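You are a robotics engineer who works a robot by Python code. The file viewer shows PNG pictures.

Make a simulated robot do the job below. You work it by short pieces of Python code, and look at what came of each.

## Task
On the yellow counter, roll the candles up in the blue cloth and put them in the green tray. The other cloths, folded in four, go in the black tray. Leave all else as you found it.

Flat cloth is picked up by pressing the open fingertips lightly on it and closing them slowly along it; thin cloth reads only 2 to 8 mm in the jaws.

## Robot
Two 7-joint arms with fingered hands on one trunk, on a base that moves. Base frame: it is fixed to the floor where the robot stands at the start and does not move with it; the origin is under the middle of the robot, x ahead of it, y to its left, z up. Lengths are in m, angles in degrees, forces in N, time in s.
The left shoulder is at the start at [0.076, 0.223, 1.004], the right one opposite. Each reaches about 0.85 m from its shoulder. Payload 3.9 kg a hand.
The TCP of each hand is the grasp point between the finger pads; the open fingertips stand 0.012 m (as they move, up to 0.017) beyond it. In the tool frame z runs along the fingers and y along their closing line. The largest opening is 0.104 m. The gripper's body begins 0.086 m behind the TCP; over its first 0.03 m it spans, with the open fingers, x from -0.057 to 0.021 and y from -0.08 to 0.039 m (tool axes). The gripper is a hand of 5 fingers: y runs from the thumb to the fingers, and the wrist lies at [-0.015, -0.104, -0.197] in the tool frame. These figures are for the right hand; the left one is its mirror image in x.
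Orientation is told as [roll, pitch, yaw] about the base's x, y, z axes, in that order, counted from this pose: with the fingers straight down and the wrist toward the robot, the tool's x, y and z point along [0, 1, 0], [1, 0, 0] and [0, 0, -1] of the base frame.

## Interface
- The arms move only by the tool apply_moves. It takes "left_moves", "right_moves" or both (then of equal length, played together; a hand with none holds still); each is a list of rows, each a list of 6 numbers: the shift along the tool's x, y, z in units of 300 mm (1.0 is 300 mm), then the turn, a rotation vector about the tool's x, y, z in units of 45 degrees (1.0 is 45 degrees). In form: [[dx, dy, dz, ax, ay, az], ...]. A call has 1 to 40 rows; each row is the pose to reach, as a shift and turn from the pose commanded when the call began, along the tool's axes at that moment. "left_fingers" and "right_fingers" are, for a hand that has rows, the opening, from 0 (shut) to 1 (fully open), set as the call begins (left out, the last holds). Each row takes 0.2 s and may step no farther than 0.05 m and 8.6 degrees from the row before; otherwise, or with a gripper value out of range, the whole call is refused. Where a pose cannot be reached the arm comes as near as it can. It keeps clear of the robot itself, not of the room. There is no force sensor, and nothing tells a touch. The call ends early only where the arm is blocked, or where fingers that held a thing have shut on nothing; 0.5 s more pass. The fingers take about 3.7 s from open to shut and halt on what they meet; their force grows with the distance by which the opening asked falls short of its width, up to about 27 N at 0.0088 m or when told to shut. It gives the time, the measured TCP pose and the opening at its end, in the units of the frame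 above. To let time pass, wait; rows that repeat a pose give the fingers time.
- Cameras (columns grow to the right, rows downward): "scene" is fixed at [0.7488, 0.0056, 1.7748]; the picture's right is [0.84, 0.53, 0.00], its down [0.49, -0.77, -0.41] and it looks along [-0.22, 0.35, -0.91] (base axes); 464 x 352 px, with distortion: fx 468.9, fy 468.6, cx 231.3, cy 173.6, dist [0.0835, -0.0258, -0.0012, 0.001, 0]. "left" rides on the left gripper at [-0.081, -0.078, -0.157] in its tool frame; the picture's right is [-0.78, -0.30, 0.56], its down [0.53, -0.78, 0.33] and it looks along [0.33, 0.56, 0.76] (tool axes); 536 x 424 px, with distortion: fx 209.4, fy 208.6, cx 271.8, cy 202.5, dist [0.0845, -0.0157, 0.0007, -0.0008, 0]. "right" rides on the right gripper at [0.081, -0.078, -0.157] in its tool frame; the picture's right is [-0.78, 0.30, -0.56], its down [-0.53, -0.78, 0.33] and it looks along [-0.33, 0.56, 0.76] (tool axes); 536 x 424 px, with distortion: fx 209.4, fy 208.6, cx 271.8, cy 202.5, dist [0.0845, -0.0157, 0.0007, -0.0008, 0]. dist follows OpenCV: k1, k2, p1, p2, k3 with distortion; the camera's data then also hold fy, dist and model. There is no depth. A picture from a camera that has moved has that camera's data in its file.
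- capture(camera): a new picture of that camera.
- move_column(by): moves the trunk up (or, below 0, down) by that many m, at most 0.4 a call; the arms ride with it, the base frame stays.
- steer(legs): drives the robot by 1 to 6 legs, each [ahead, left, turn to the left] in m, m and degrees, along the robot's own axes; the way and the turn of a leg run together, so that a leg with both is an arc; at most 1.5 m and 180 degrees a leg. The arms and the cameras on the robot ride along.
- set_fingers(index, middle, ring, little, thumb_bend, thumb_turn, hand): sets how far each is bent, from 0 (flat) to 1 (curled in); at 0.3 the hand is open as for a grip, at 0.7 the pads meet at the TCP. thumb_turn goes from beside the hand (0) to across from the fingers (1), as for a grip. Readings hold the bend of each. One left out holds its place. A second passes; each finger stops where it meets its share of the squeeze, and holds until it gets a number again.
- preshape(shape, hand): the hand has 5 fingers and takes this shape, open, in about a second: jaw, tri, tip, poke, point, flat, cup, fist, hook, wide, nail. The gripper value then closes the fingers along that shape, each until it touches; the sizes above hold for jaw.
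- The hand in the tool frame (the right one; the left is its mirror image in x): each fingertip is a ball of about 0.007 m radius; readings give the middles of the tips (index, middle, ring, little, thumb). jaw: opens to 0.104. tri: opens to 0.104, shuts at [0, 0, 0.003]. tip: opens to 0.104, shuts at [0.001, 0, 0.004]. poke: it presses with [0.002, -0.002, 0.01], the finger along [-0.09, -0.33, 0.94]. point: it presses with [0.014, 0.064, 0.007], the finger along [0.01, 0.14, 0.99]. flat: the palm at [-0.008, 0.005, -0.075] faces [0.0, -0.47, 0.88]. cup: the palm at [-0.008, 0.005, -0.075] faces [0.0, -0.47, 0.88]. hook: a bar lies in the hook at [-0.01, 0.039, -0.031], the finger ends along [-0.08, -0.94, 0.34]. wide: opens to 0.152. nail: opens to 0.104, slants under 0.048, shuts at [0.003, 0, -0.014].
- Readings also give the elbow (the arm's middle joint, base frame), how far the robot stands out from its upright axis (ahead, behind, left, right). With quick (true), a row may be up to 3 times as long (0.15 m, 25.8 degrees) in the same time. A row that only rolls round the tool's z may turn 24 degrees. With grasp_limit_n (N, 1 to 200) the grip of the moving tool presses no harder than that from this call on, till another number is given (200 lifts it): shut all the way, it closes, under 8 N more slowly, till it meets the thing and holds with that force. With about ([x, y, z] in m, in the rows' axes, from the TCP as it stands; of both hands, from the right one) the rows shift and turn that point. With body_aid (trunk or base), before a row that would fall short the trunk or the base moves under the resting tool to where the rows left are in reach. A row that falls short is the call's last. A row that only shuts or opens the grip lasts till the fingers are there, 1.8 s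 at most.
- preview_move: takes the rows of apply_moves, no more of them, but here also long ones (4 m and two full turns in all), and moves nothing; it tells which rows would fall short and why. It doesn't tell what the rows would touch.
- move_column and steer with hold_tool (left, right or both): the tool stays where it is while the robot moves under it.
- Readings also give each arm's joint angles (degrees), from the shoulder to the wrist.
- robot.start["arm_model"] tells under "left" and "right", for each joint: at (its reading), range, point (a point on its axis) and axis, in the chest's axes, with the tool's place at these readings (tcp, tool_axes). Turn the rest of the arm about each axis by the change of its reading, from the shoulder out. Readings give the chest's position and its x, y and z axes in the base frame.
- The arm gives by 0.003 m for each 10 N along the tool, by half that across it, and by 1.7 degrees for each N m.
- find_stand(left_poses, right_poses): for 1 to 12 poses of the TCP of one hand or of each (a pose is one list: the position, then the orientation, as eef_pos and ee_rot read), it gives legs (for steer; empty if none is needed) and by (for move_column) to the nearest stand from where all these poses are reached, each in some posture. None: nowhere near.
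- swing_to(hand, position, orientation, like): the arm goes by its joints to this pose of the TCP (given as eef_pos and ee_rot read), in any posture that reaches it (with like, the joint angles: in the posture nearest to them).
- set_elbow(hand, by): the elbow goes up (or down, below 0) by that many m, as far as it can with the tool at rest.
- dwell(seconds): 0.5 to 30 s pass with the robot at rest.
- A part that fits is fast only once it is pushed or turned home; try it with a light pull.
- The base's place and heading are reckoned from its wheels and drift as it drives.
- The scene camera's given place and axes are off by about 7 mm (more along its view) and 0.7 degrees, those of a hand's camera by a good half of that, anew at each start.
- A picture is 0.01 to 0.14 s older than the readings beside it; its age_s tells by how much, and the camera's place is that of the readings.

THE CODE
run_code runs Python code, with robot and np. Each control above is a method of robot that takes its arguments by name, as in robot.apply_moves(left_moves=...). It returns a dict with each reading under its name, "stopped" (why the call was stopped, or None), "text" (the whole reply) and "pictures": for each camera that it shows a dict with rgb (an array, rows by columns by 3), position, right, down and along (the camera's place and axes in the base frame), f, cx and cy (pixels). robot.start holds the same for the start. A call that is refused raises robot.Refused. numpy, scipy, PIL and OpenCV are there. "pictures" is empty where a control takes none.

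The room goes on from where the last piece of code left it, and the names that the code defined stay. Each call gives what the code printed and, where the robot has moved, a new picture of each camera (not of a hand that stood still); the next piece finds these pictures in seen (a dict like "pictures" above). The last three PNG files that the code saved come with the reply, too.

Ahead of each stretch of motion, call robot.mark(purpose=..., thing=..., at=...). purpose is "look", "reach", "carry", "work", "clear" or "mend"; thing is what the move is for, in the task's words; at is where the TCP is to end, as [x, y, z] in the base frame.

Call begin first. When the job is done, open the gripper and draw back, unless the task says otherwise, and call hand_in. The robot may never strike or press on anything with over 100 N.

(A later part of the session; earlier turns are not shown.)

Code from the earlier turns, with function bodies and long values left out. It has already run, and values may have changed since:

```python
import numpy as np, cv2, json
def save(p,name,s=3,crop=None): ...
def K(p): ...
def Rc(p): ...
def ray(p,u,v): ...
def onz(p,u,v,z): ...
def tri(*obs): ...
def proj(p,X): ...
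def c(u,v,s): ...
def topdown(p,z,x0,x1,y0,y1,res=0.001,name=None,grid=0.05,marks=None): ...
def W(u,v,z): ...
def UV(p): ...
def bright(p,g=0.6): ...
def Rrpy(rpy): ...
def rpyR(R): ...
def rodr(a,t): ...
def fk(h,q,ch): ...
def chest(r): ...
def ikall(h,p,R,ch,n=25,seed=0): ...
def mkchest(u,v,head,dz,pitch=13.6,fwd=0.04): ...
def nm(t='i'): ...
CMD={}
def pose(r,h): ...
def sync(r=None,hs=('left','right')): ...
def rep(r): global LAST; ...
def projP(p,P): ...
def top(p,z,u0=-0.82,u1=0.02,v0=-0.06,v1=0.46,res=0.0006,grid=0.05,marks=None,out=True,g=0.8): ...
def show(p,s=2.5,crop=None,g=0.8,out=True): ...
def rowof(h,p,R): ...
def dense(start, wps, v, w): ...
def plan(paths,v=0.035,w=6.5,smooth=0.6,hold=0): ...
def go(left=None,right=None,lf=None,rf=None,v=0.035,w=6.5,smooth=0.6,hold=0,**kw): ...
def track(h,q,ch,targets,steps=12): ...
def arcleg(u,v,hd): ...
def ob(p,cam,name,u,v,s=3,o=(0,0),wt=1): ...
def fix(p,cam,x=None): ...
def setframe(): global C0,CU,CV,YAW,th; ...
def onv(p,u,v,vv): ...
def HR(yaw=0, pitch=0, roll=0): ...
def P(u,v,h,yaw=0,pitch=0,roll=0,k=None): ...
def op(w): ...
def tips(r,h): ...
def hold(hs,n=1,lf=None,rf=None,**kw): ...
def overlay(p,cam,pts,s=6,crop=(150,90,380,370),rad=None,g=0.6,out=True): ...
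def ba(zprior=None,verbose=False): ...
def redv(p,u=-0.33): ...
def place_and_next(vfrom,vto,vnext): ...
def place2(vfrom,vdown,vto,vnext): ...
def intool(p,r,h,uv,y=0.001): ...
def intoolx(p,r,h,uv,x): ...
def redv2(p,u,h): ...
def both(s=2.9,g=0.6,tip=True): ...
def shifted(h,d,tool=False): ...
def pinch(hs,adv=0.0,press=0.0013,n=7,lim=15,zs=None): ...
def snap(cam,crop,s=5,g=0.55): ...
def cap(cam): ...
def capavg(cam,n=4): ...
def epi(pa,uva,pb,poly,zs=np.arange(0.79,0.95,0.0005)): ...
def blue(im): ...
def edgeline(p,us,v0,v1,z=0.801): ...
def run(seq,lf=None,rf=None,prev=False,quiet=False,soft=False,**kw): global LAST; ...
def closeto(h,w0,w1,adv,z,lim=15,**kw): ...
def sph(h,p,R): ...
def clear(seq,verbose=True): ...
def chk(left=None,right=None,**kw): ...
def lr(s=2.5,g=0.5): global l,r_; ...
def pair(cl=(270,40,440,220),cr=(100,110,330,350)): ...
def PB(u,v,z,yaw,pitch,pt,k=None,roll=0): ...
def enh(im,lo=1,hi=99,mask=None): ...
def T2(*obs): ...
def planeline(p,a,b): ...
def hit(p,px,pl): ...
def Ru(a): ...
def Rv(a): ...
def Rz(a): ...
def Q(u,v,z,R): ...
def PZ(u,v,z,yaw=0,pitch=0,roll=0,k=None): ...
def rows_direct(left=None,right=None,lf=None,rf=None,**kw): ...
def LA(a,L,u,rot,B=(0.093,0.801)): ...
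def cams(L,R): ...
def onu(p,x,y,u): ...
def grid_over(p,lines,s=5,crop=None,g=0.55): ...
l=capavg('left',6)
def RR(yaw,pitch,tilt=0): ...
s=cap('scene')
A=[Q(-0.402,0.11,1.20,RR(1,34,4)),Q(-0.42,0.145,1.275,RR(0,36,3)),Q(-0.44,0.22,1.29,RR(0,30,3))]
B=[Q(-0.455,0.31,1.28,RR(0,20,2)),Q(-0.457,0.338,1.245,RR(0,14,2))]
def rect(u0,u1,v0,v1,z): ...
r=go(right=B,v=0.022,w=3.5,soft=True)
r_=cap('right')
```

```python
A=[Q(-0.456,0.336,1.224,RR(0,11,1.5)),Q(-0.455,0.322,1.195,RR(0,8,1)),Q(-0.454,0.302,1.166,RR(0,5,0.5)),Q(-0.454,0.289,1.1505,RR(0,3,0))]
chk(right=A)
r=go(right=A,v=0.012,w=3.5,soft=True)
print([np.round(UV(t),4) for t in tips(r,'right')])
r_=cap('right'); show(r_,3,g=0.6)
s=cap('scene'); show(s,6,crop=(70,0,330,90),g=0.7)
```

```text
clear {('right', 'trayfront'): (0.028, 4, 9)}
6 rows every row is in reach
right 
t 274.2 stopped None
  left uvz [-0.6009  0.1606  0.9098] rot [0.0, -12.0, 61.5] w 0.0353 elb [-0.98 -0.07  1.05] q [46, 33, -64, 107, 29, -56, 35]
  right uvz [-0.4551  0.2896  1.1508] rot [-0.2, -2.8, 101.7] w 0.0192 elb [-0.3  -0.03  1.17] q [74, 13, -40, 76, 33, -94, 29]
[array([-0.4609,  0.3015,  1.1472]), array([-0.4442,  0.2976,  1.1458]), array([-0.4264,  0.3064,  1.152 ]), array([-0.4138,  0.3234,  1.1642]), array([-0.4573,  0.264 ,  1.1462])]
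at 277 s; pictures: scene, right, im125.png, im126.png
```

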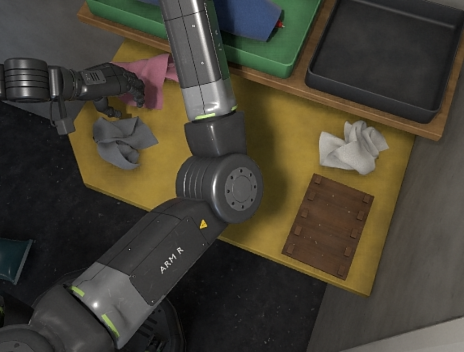

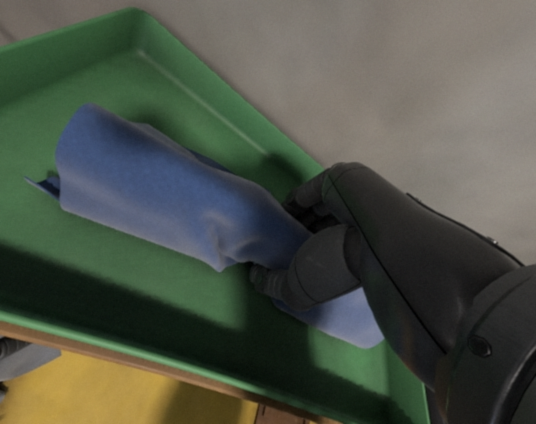

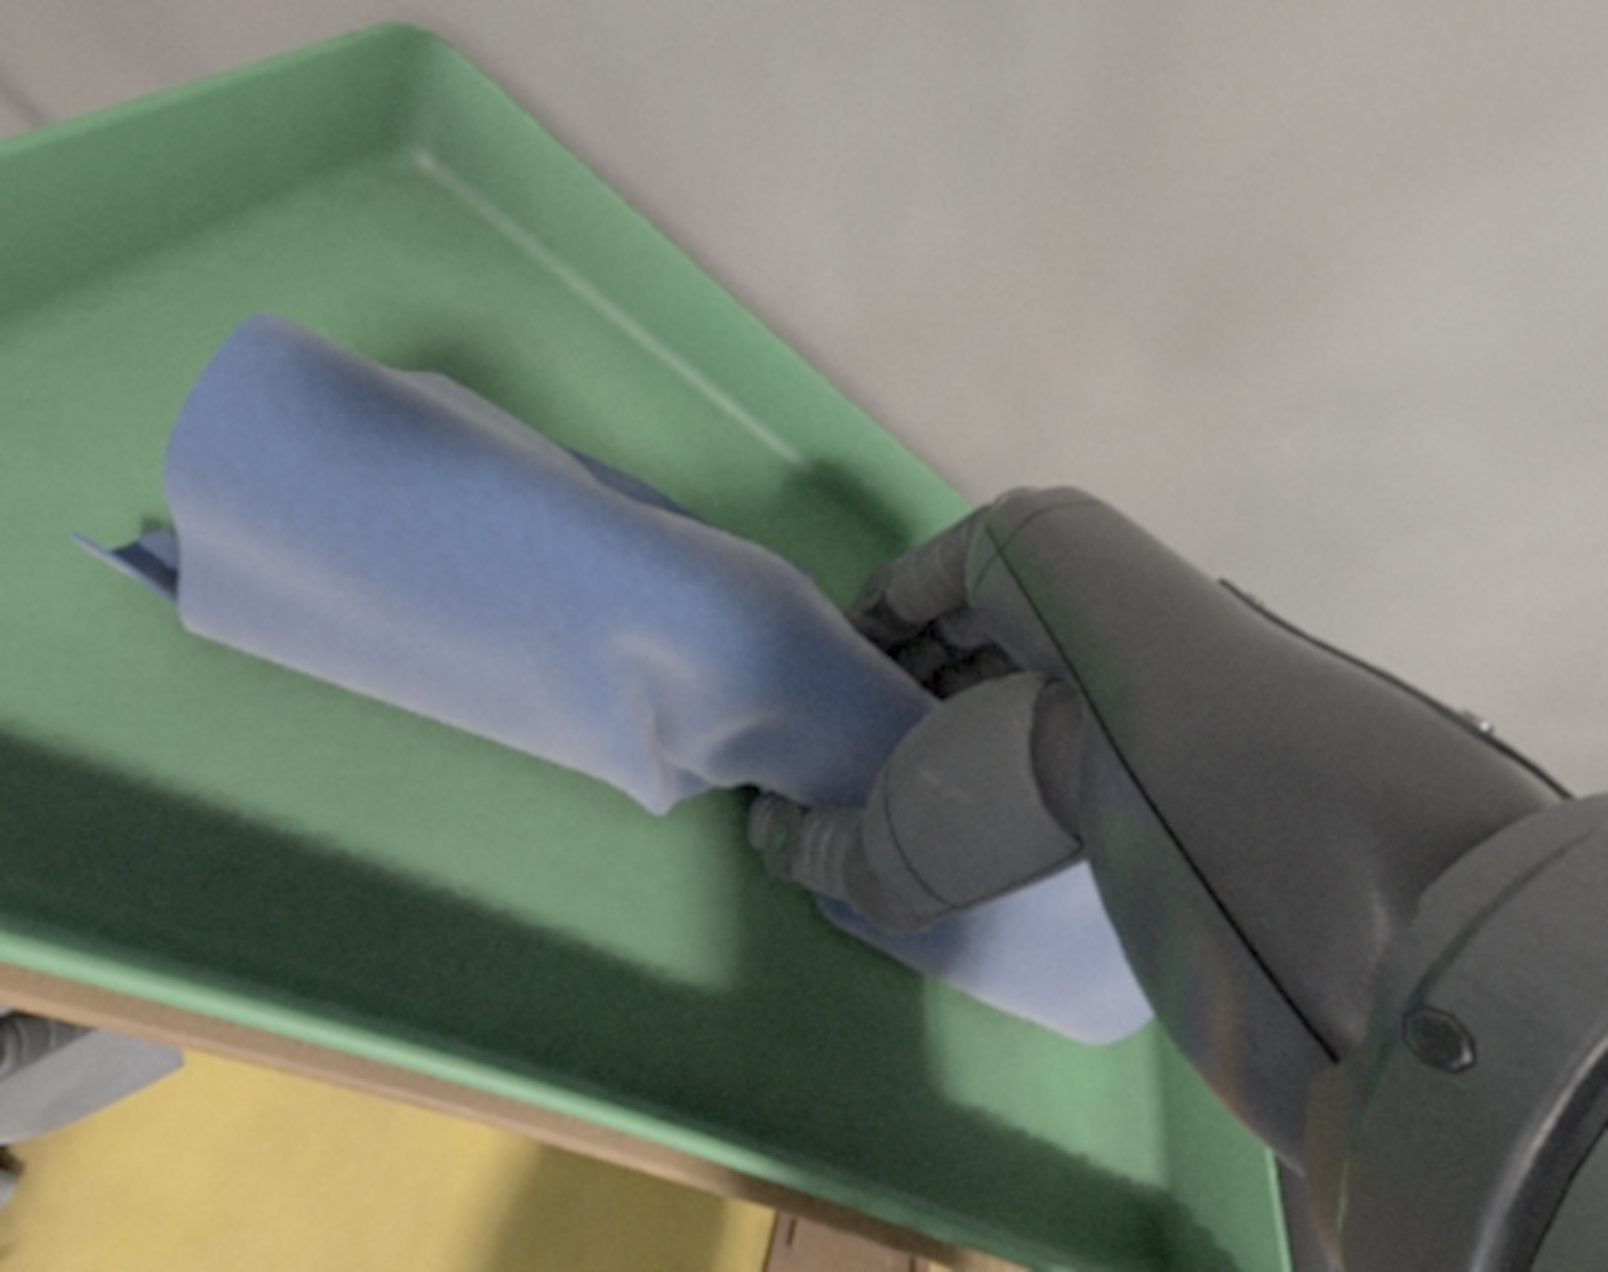

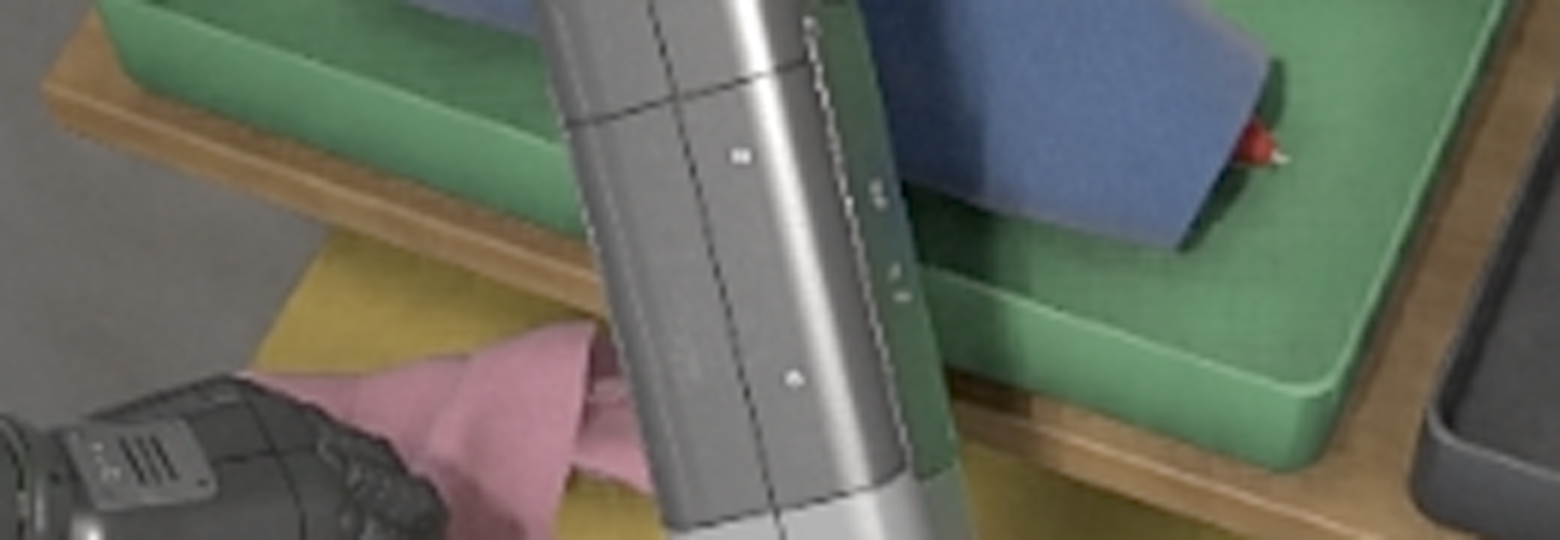

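```python
robot.mark(purpose='clear',thing='candles rolled in the blue cloth',at=[float(x) for x in W(-0.454,0.28,1.22)])
r=run({'right':[Q(-0.454,0.289,1.1485,RR(0,2,0))]*12},rf=op(0.092),soft=True,quiet=True)
r=go(right=[Q(-0.454,0.289,1.175,RR(0,2,0)),Q(-0.452,0.282,1.21,RR(0,8,0))],v=0.016,soft=True)
r_=cap('right'); show(r_,3,g=0.6)
s=cap('scene'); show(s,6,crop=(70,0,330,90),g=0.7)
top(r_,1.15,u0=-0.68,u1=-0.25,v0=0.18,v1=0.42,res=0.00025,grid=0.02,g=0.6)
```

```text
t 281.6 stopped None
  left uvz [-0.6007  0.1604  0.9098] rot [0.0, -12.0, 61.5] w 0.0353 elb [-0.98 -0.07  1.05] q [46, 33, -64, 107, 29, -56, 35]
  right uvz [-0.4534  0.2828  1.2096] rot [-0.1, -8.1, 101.7] w 0.0899 elb [-0.3  -0.03  1.19] q [78, 14, -38, 80, 33, -97, 30]
at 282 s; pictures: scene, right, im127.png, im128.png, top129.png
```

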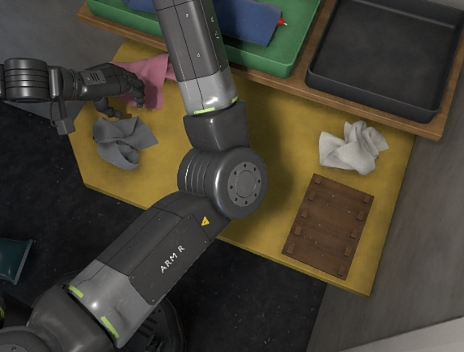

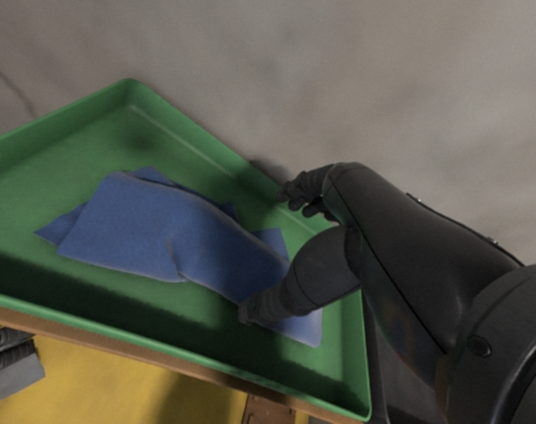

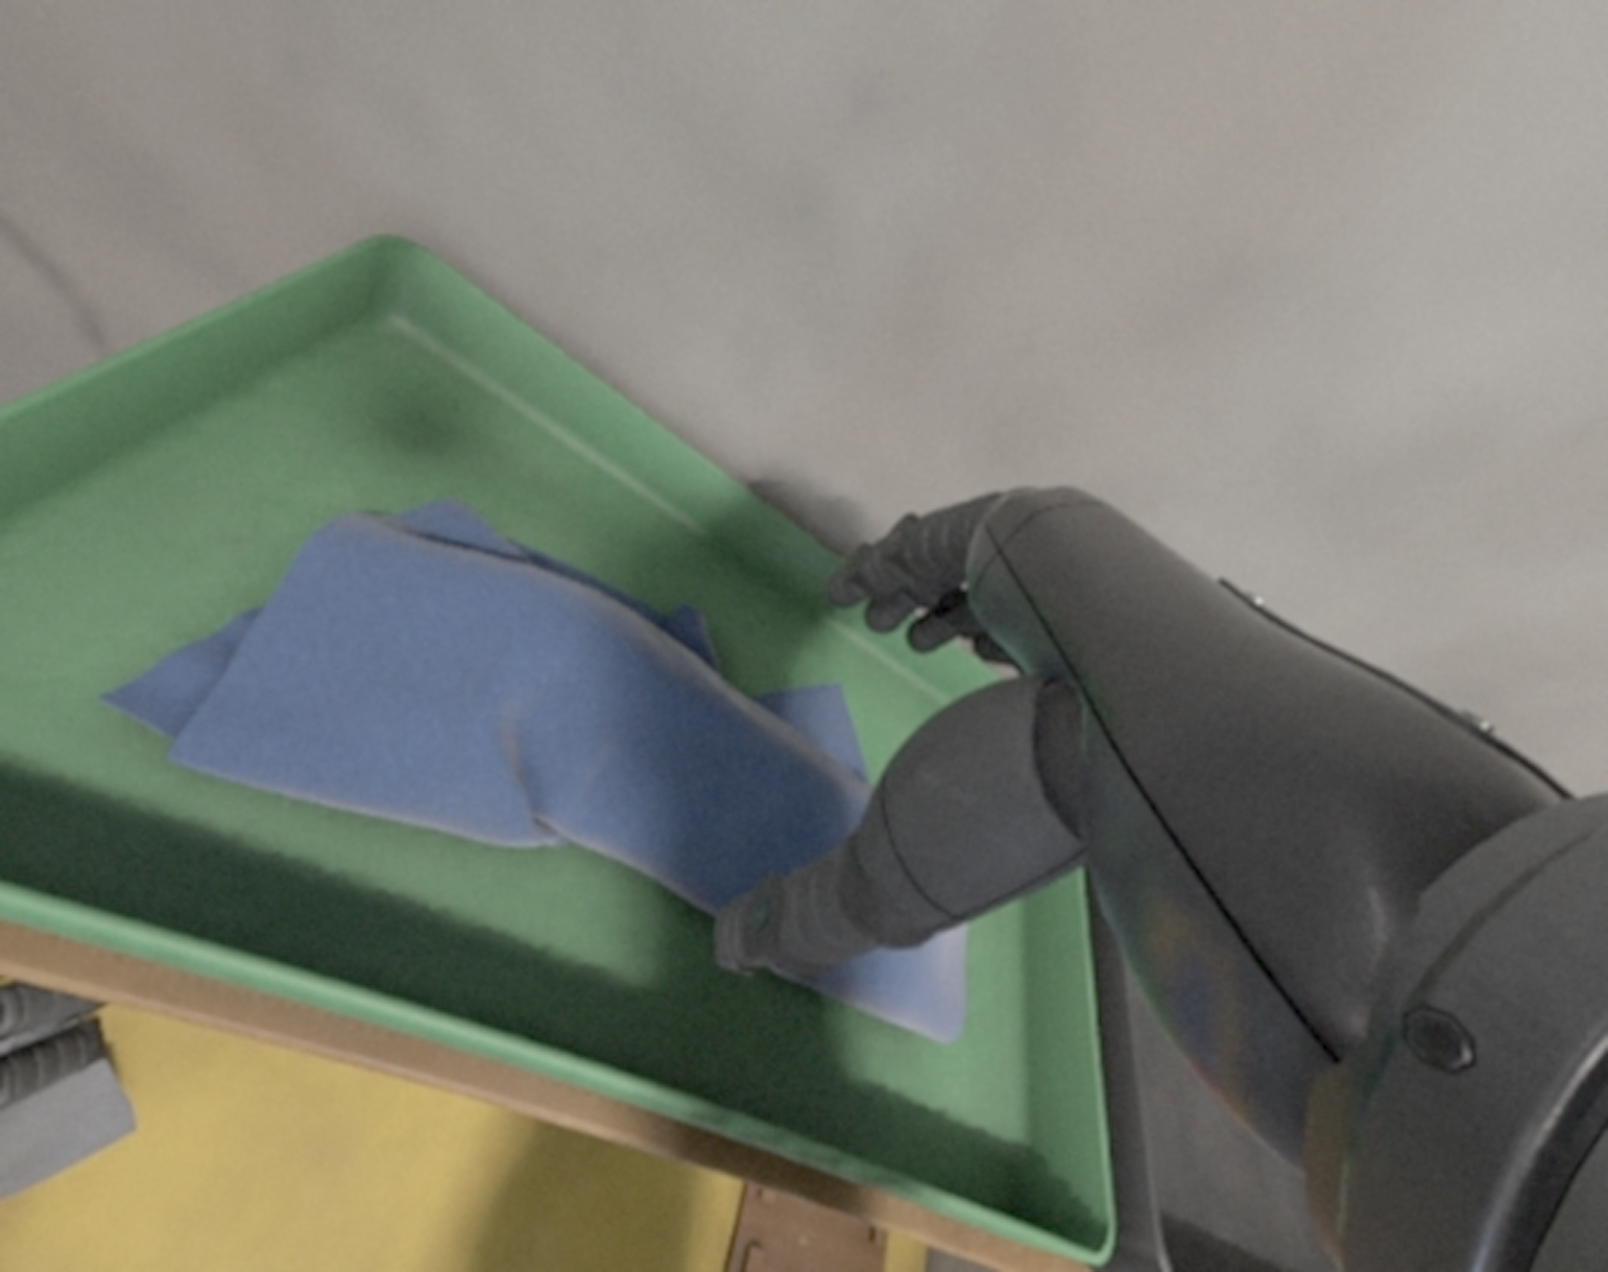

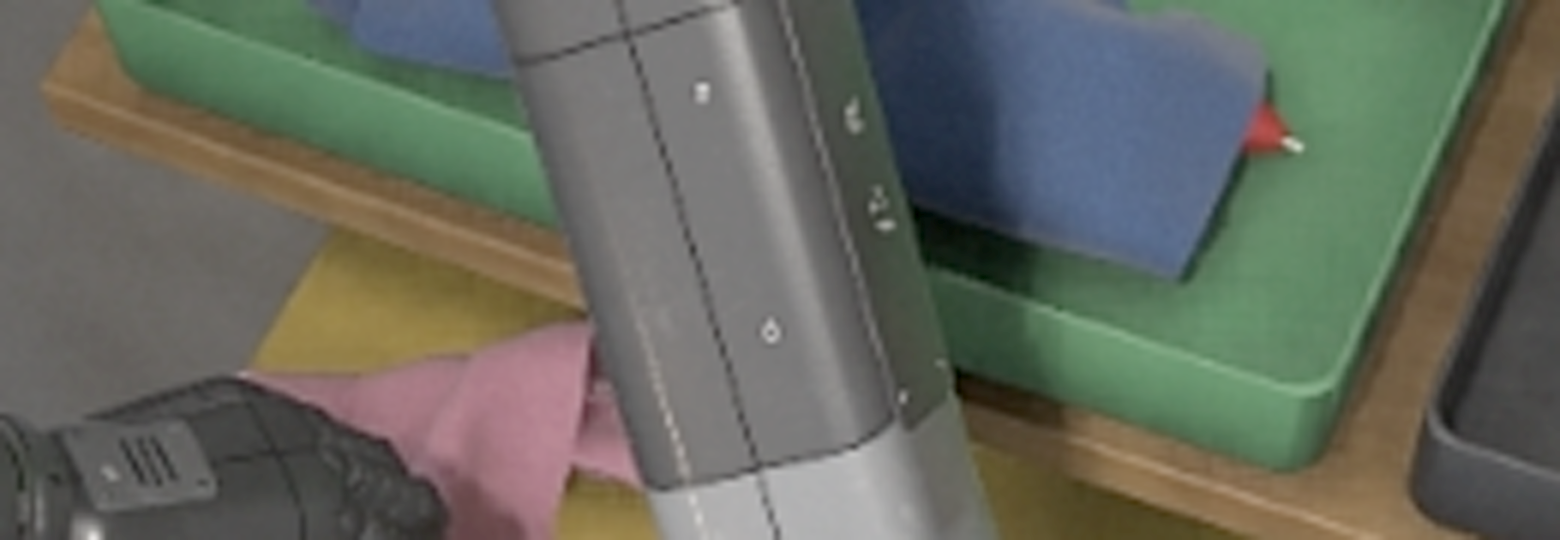

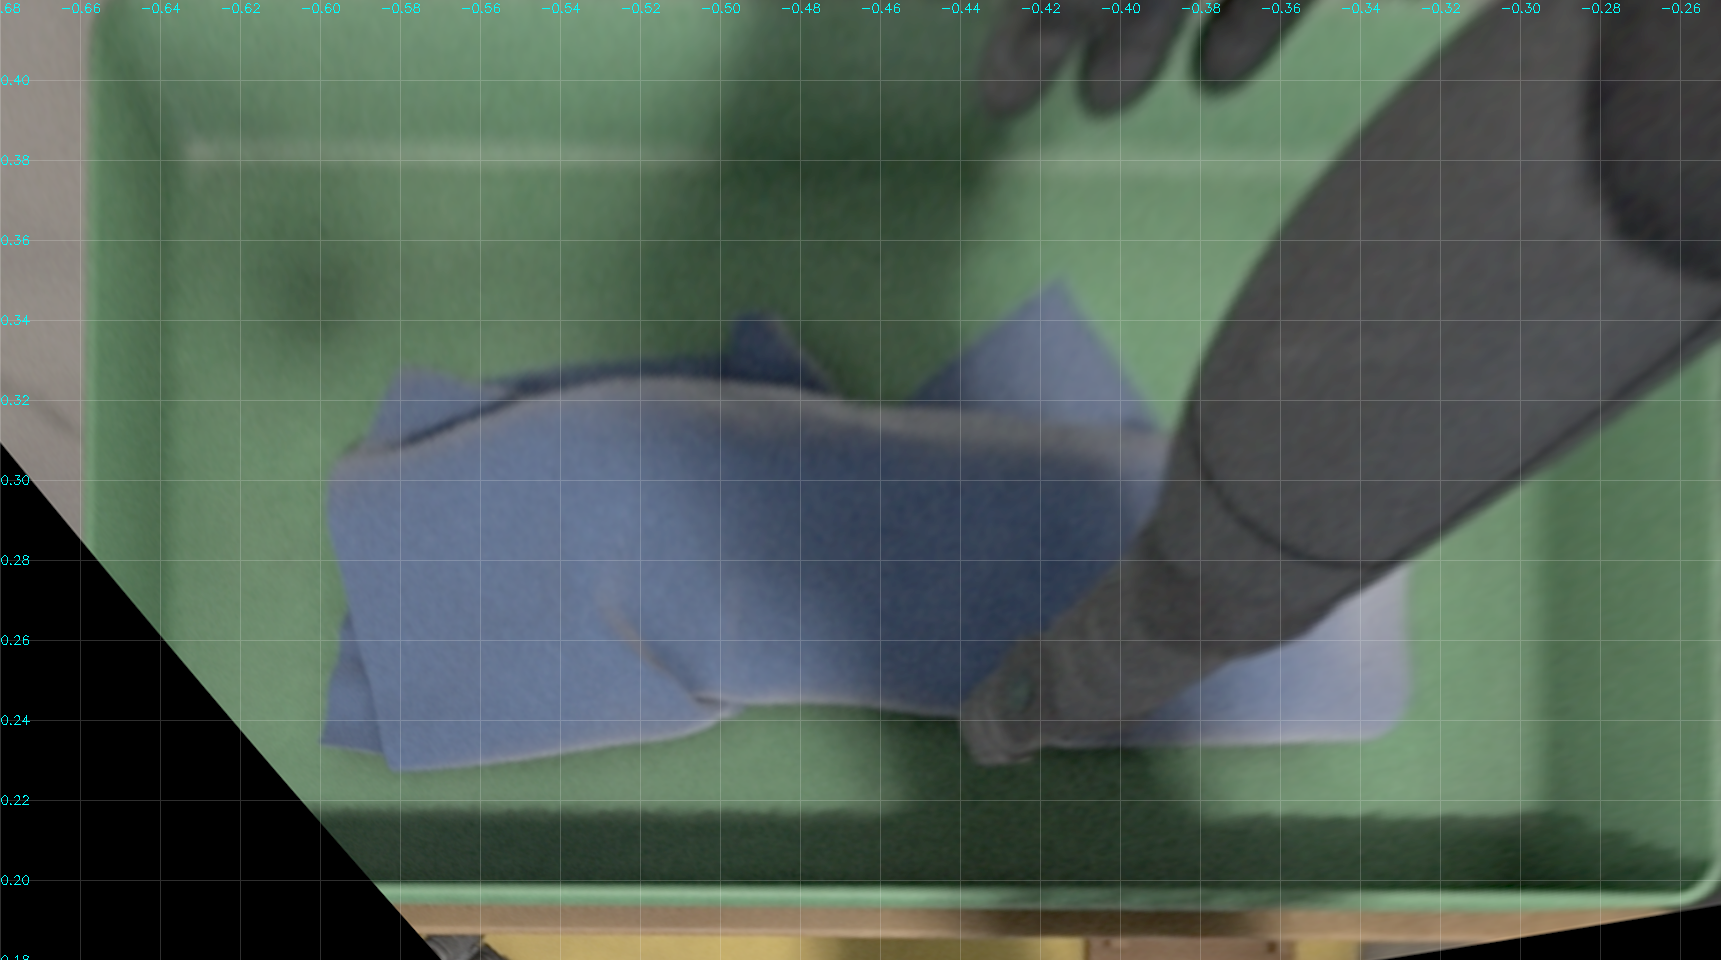

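```python
s=capavg('scene',4); r_=capavg('right',3)
top(s,1.15,u0=-0.68,u1=-0.25,v0=0.18,v1=0.42,res=0.00025,grid=0.02,g=0.6)
print(UV(r_['position']),UV(s['position']))
for z_ in (1.144,1.15,1.16): print(z_,np.round(UV(onz(s,70+1283/6,143/6,z_)),4))
```

```text
[-0.5373  0.184   1.3528] [-0.1964 -0.2557  1.7736]
1.144 [-0.3192  0.2913  1.144 ]
1.15 [-0.318   0.2861  1.15  ]
1.16 [-0.316   0.2774  1.16  ]
at 282 s; pictures: top130.png
```

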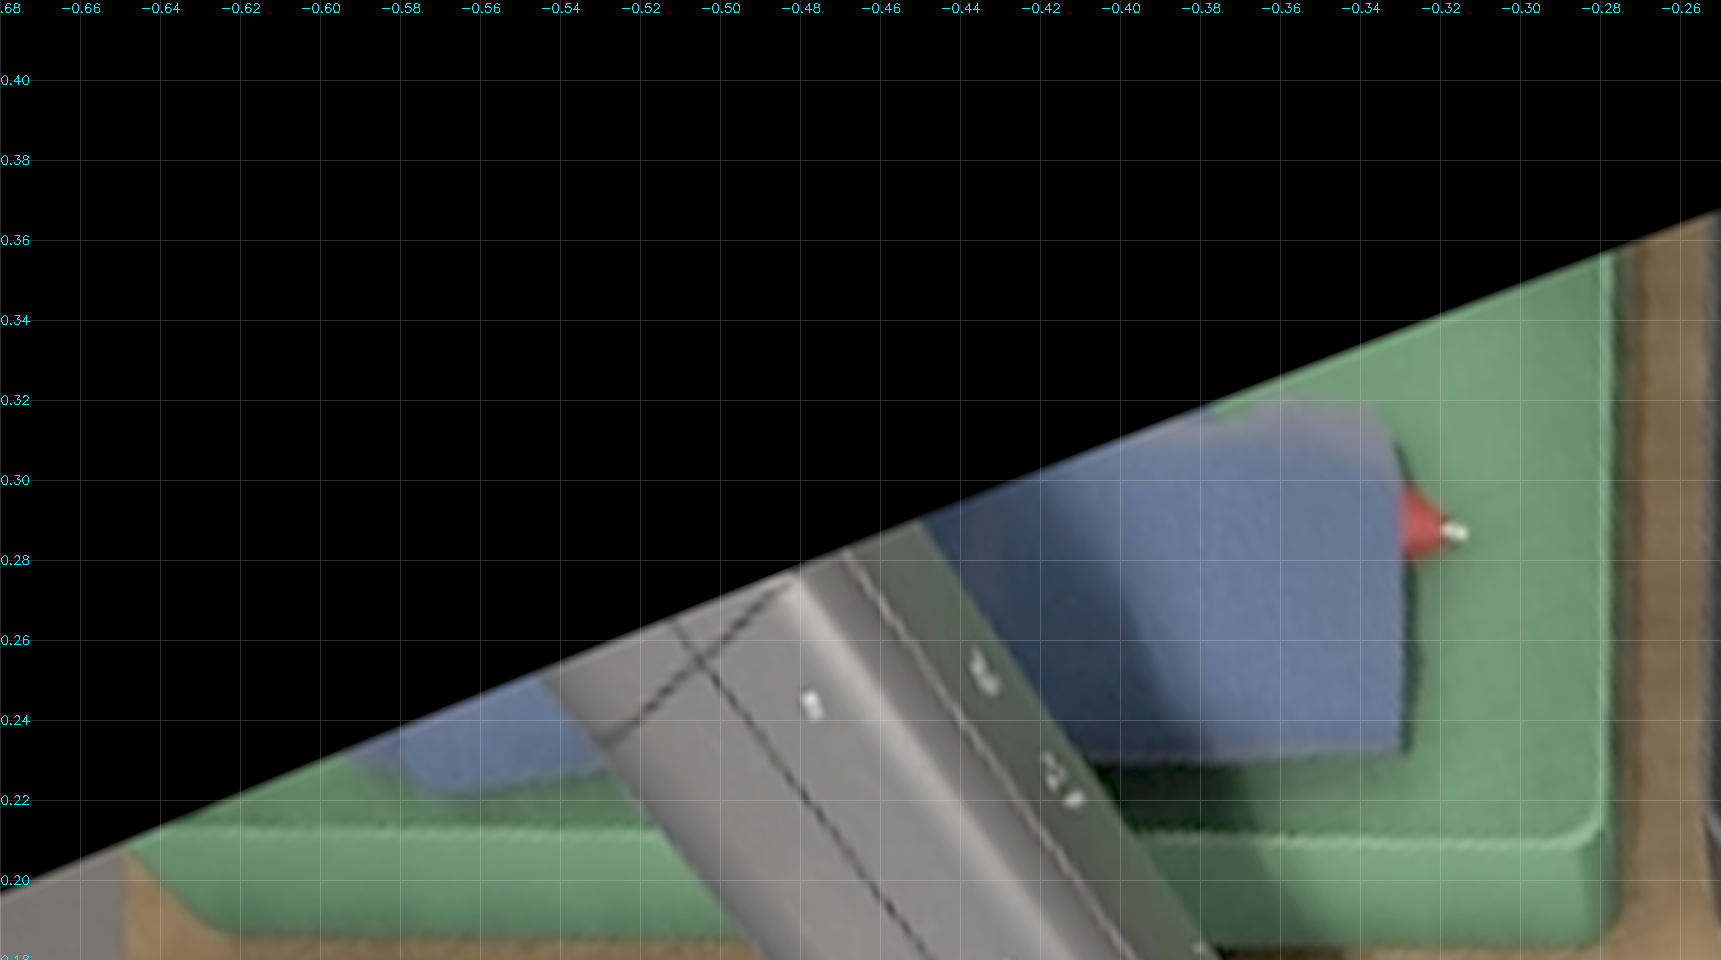

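```python
robot.mark(purpose='work',thing='blue cloth',at=[float(x) for x in W(-0.45,0.33,1.17)])
r=robot.preshape(shape='poke',hand='right'); LAST=r
def tipsT(r,h):
    p_,R_=CMD[h]; return np.round([(R_.T@(t-p_)) for t in tips(r,h)],4)
print(tipsT(r,'right'), r['right_bend'], r['right_gripper_width'])
r_=cap('right'); show(r_,3,g=0.5)
```

```text
[[ 0.0036  0.0063  0.006 ]
 [-0.0076 -0.0024 -0.0448]
 [-0.0244 -0.0063 -0.0489]
 [-0.0374 -0.0085 -0.0558]
 [ 0.0107  0.0002 -0.0378]] [0.67, 0.92, 0.91, 0.93, 1.0, 0.95] 0.0
at 283 s; pictures: scene, right, im131.png
```

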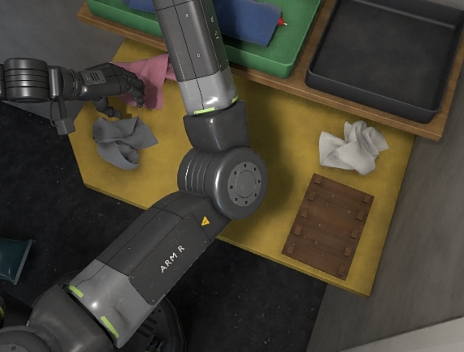

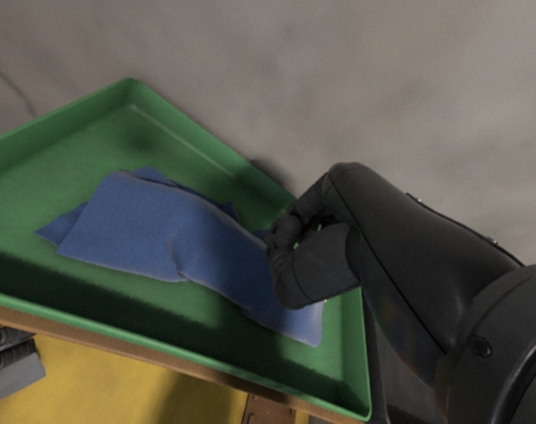

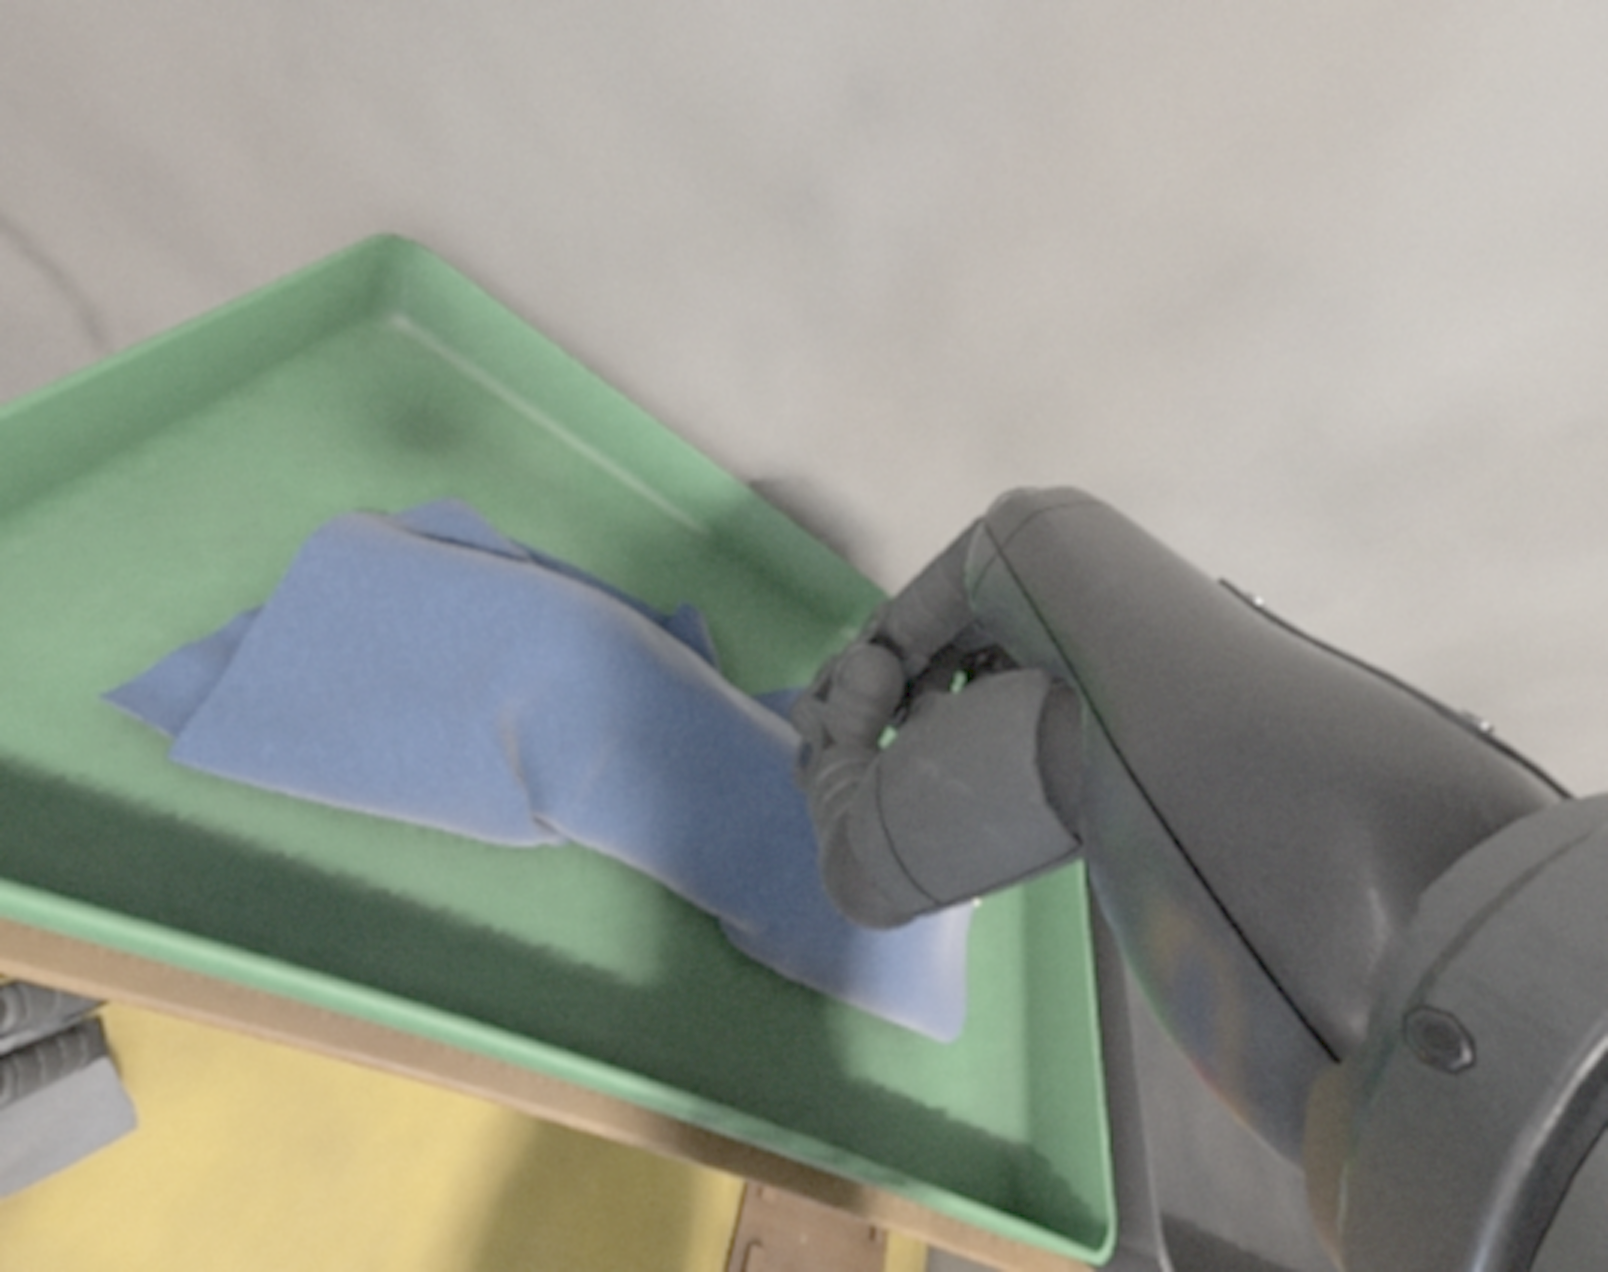

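```python
IX=[0.0036,0.0063,0.006]
A=[PB(-0.446,0.25,1.185,0,3,IX),PB(-0.445,0.238,1.168,0,2,IX),PB(-0.445,0.238,1.155,0,2,IX)]
B=[PB(-0.445,0.25,1.1555,0,2,IX),PB(-0.445,0.268,1.1605,0,4,IX),PB(-0.445,0.29,1.1635,0,7,IX),PB(-0.445,0.325,1.1635,0,10,IX)]
chk(right=A+B)
r=go(right=A,v=0.02,soft=True,quiet=True)
r=go(right=B,v=0.01,soft=True)
r_=cap('right'); show(r_,3,g=0.6)
s=cap('scene'); show(s,6,crop=(70,0,330,90),g=0.7)
top(r_,1.15,u0=-0.68,u1=-0.25,v0=0.18,v1=0.42,res=0.00025,grid=0.02,g=0.6)
```

```text
clear {('right', 'trayfront'): (0.018, 2, 9)}
7 rows every row is in reach
right 
t 287.2 stopped None
  left uvz [-0.6007  0.1605  0.9099] rot [0.0, -12.0, 61.5] w 0.0353 elb [-0.98 -0.07  1.05] q [46, 33, -64, 107, 29, -56, 35]
  right uvz [-0.4423  0.3181  1.1684] rot [-0.2, -9.6, 101.7] w 0.0 elb [-0.3  -0.03  1.17] q [74, 13, -38, 74, 30, -87, 27]
at 287 s; pictures: scene, right, im132.png, im133.png, top134.png
```

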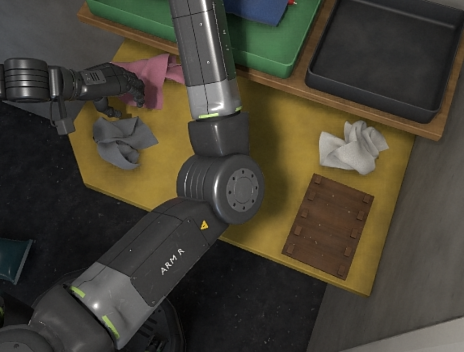

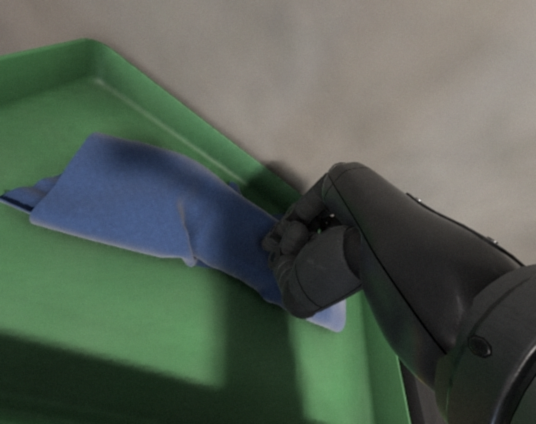

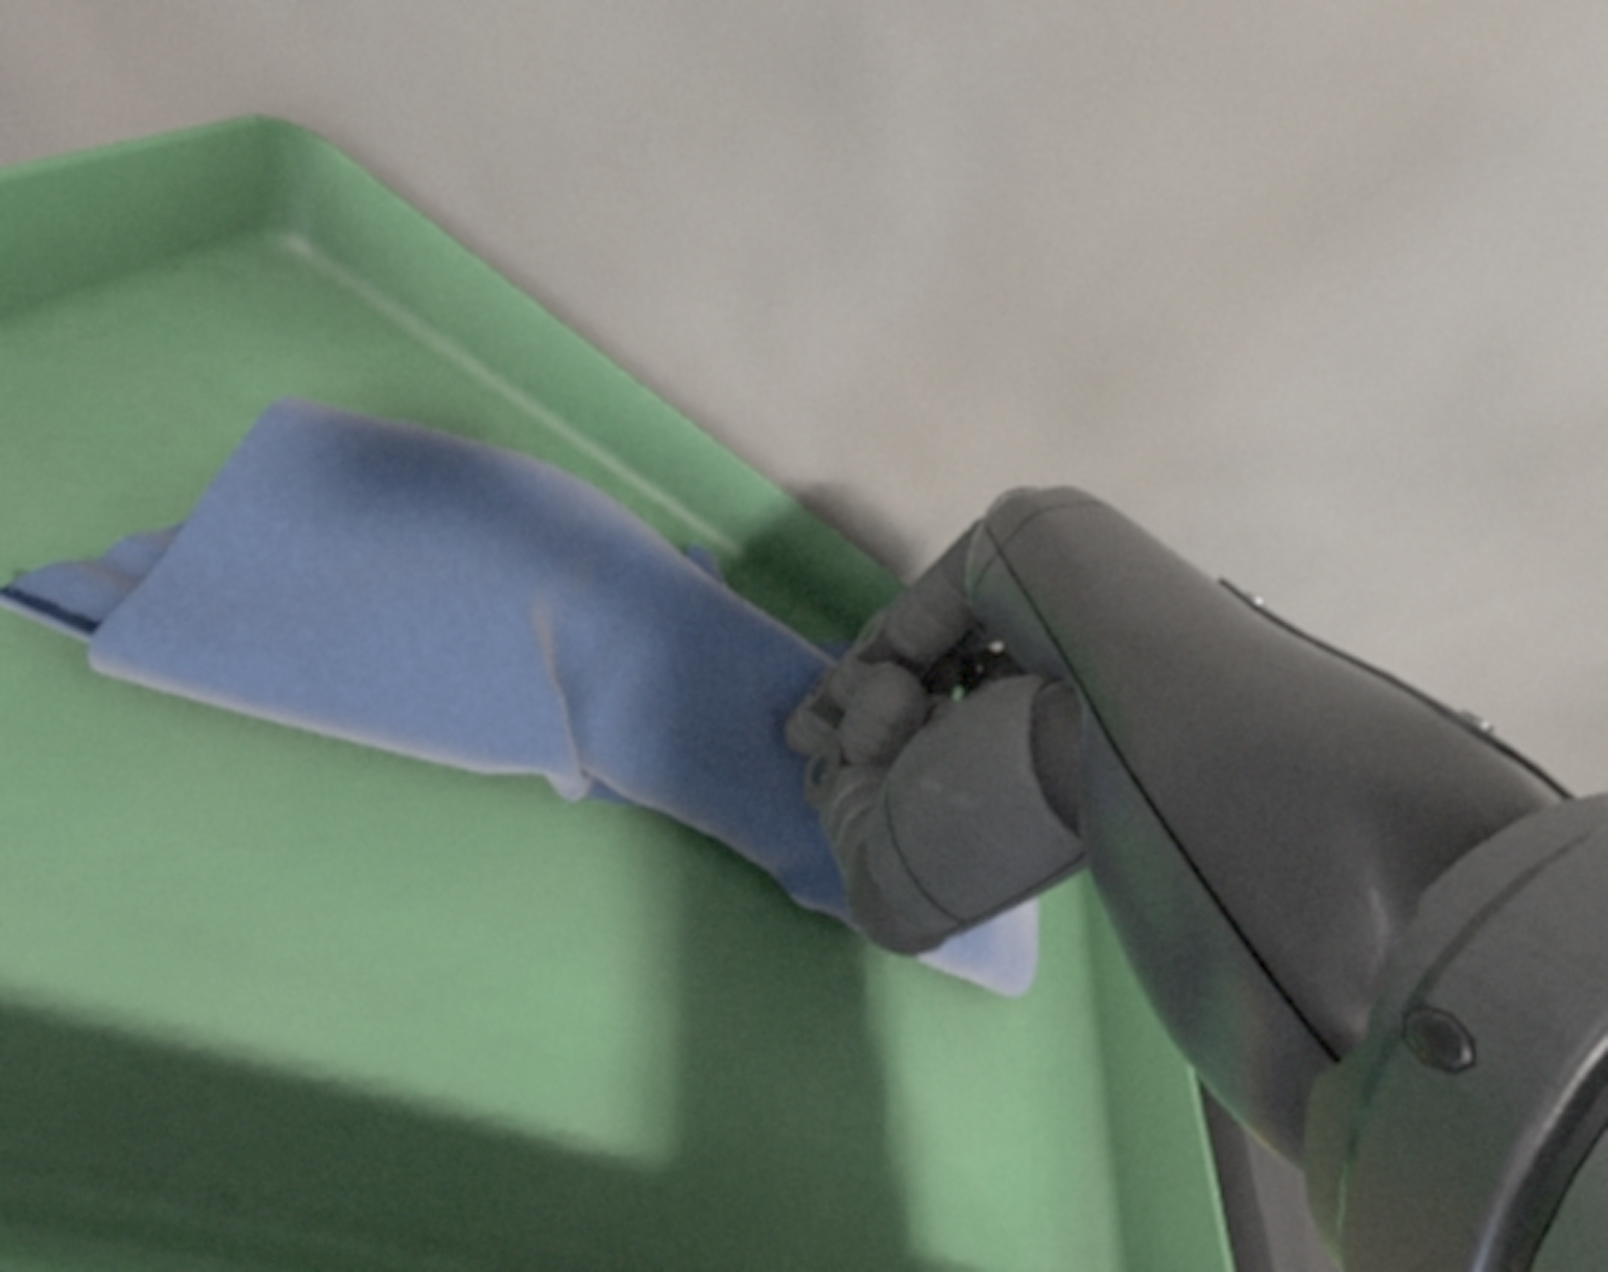

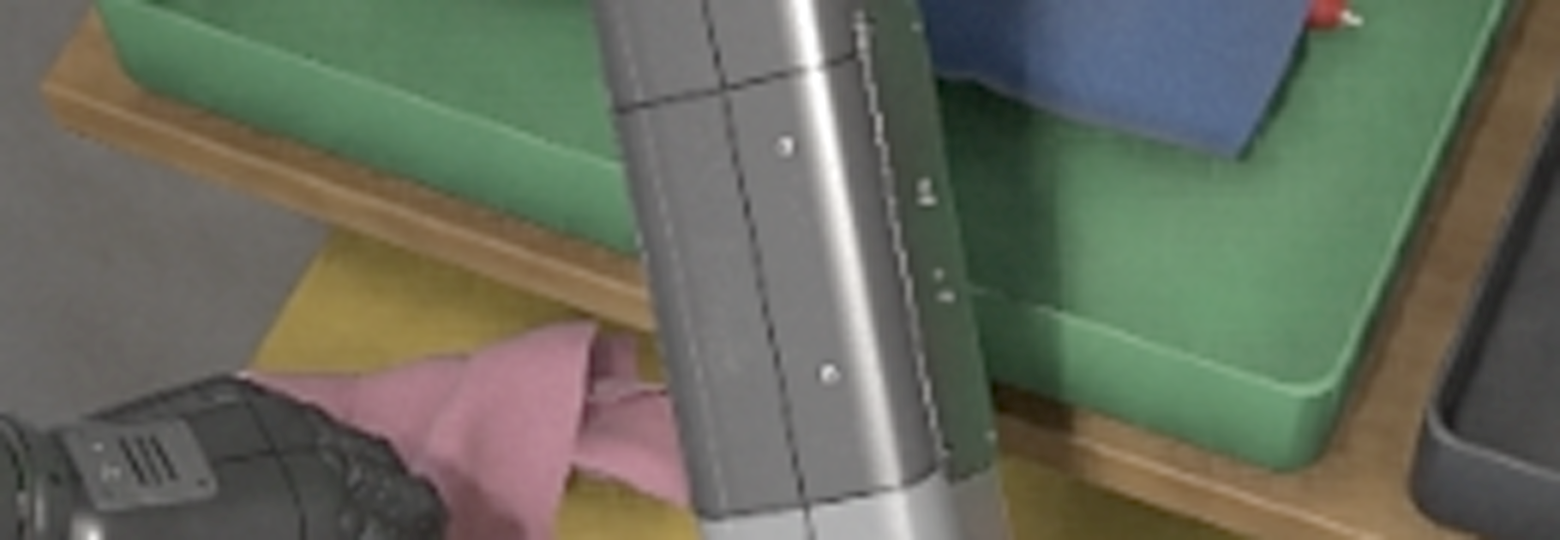

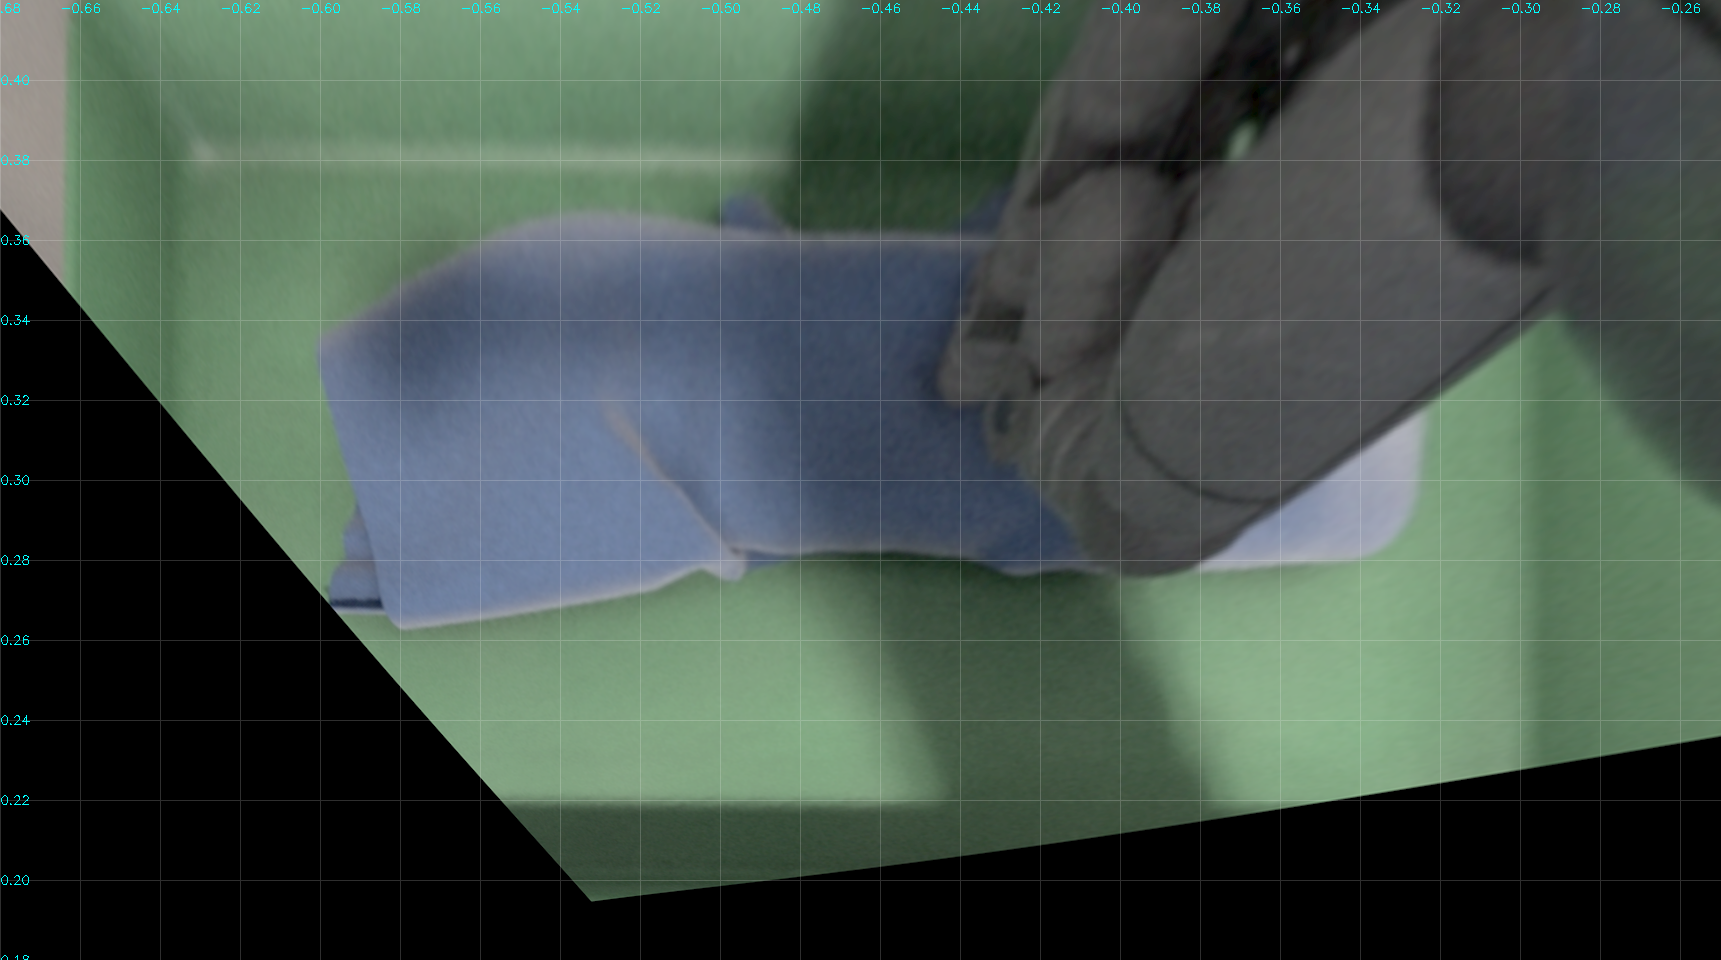

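```python
print(np.round(UV(onz(s,70+1343/6,15/6,1.146)),4))
B=[PB(-0.445,0.332,1.1618,0,11,IX),PB(-0.445,0.352,1.1615,0,14,IX)]
r=go(right=B,v=0.008,soft=True,quiet=True)
def QB(u,v,z,R,pt): return (np.array(W(u,v,z))-R@np.array(pt),R)
Rp=RR(0,12,-0)
print(np.round(UV(W(0,0,0)+Rv(20)@np.array([0,0,-1.])),3))
A=[PB(-0.445,0.352,1.176,0,14,IX),QB(-0.42,0.35,1.192,Rv(5)@RR(0,14),IX),QB(-0.33,0.345,1.195,Rv(18)@RR(0,14),IX),QB(-0.303,0.345,1.185,Rv(20)@RR(0,14),IX)]
chk(right=A)
r=go(right=A,v=0.028,soft=True)
r_=cap('right'); show(r_,3,g=0.6)
s=cap('scene'); show(s,6,crop=(70,0,330,90),g=0.7)
top(r_,1.146,u0=-0.55,u1=-0.25,v0=0.22,v1=0.42,res=0.0002,grid=0.02,g=0.6)
```

```text
[-0.318   0.3389  1.146 ]
[-0.342  0.    -0.94 ]
clear {('right', 'back'): (0.029, 0, 7)}
7 rows every row is in reach
right 
t 291.5 stopped None
  left uvz [-0.6     0.1605  0.9098] rot [0.0, -12.0, 61.5] w 0.0353 elb [-0.98 -0.07  1.05] q [46, 33, -64, 107, 29, -56, 35]
  right uvz [-0.2994  0.3388  1.1873] rot [20.7, -13.0, 96.6] w 0.0 elb [-0.23 -0.06  1.17] q [72, 25, -22, 63, 48, -75, 14]
at 291 s; pictures: scene, right, im135.png, im136.png, top137.png
```

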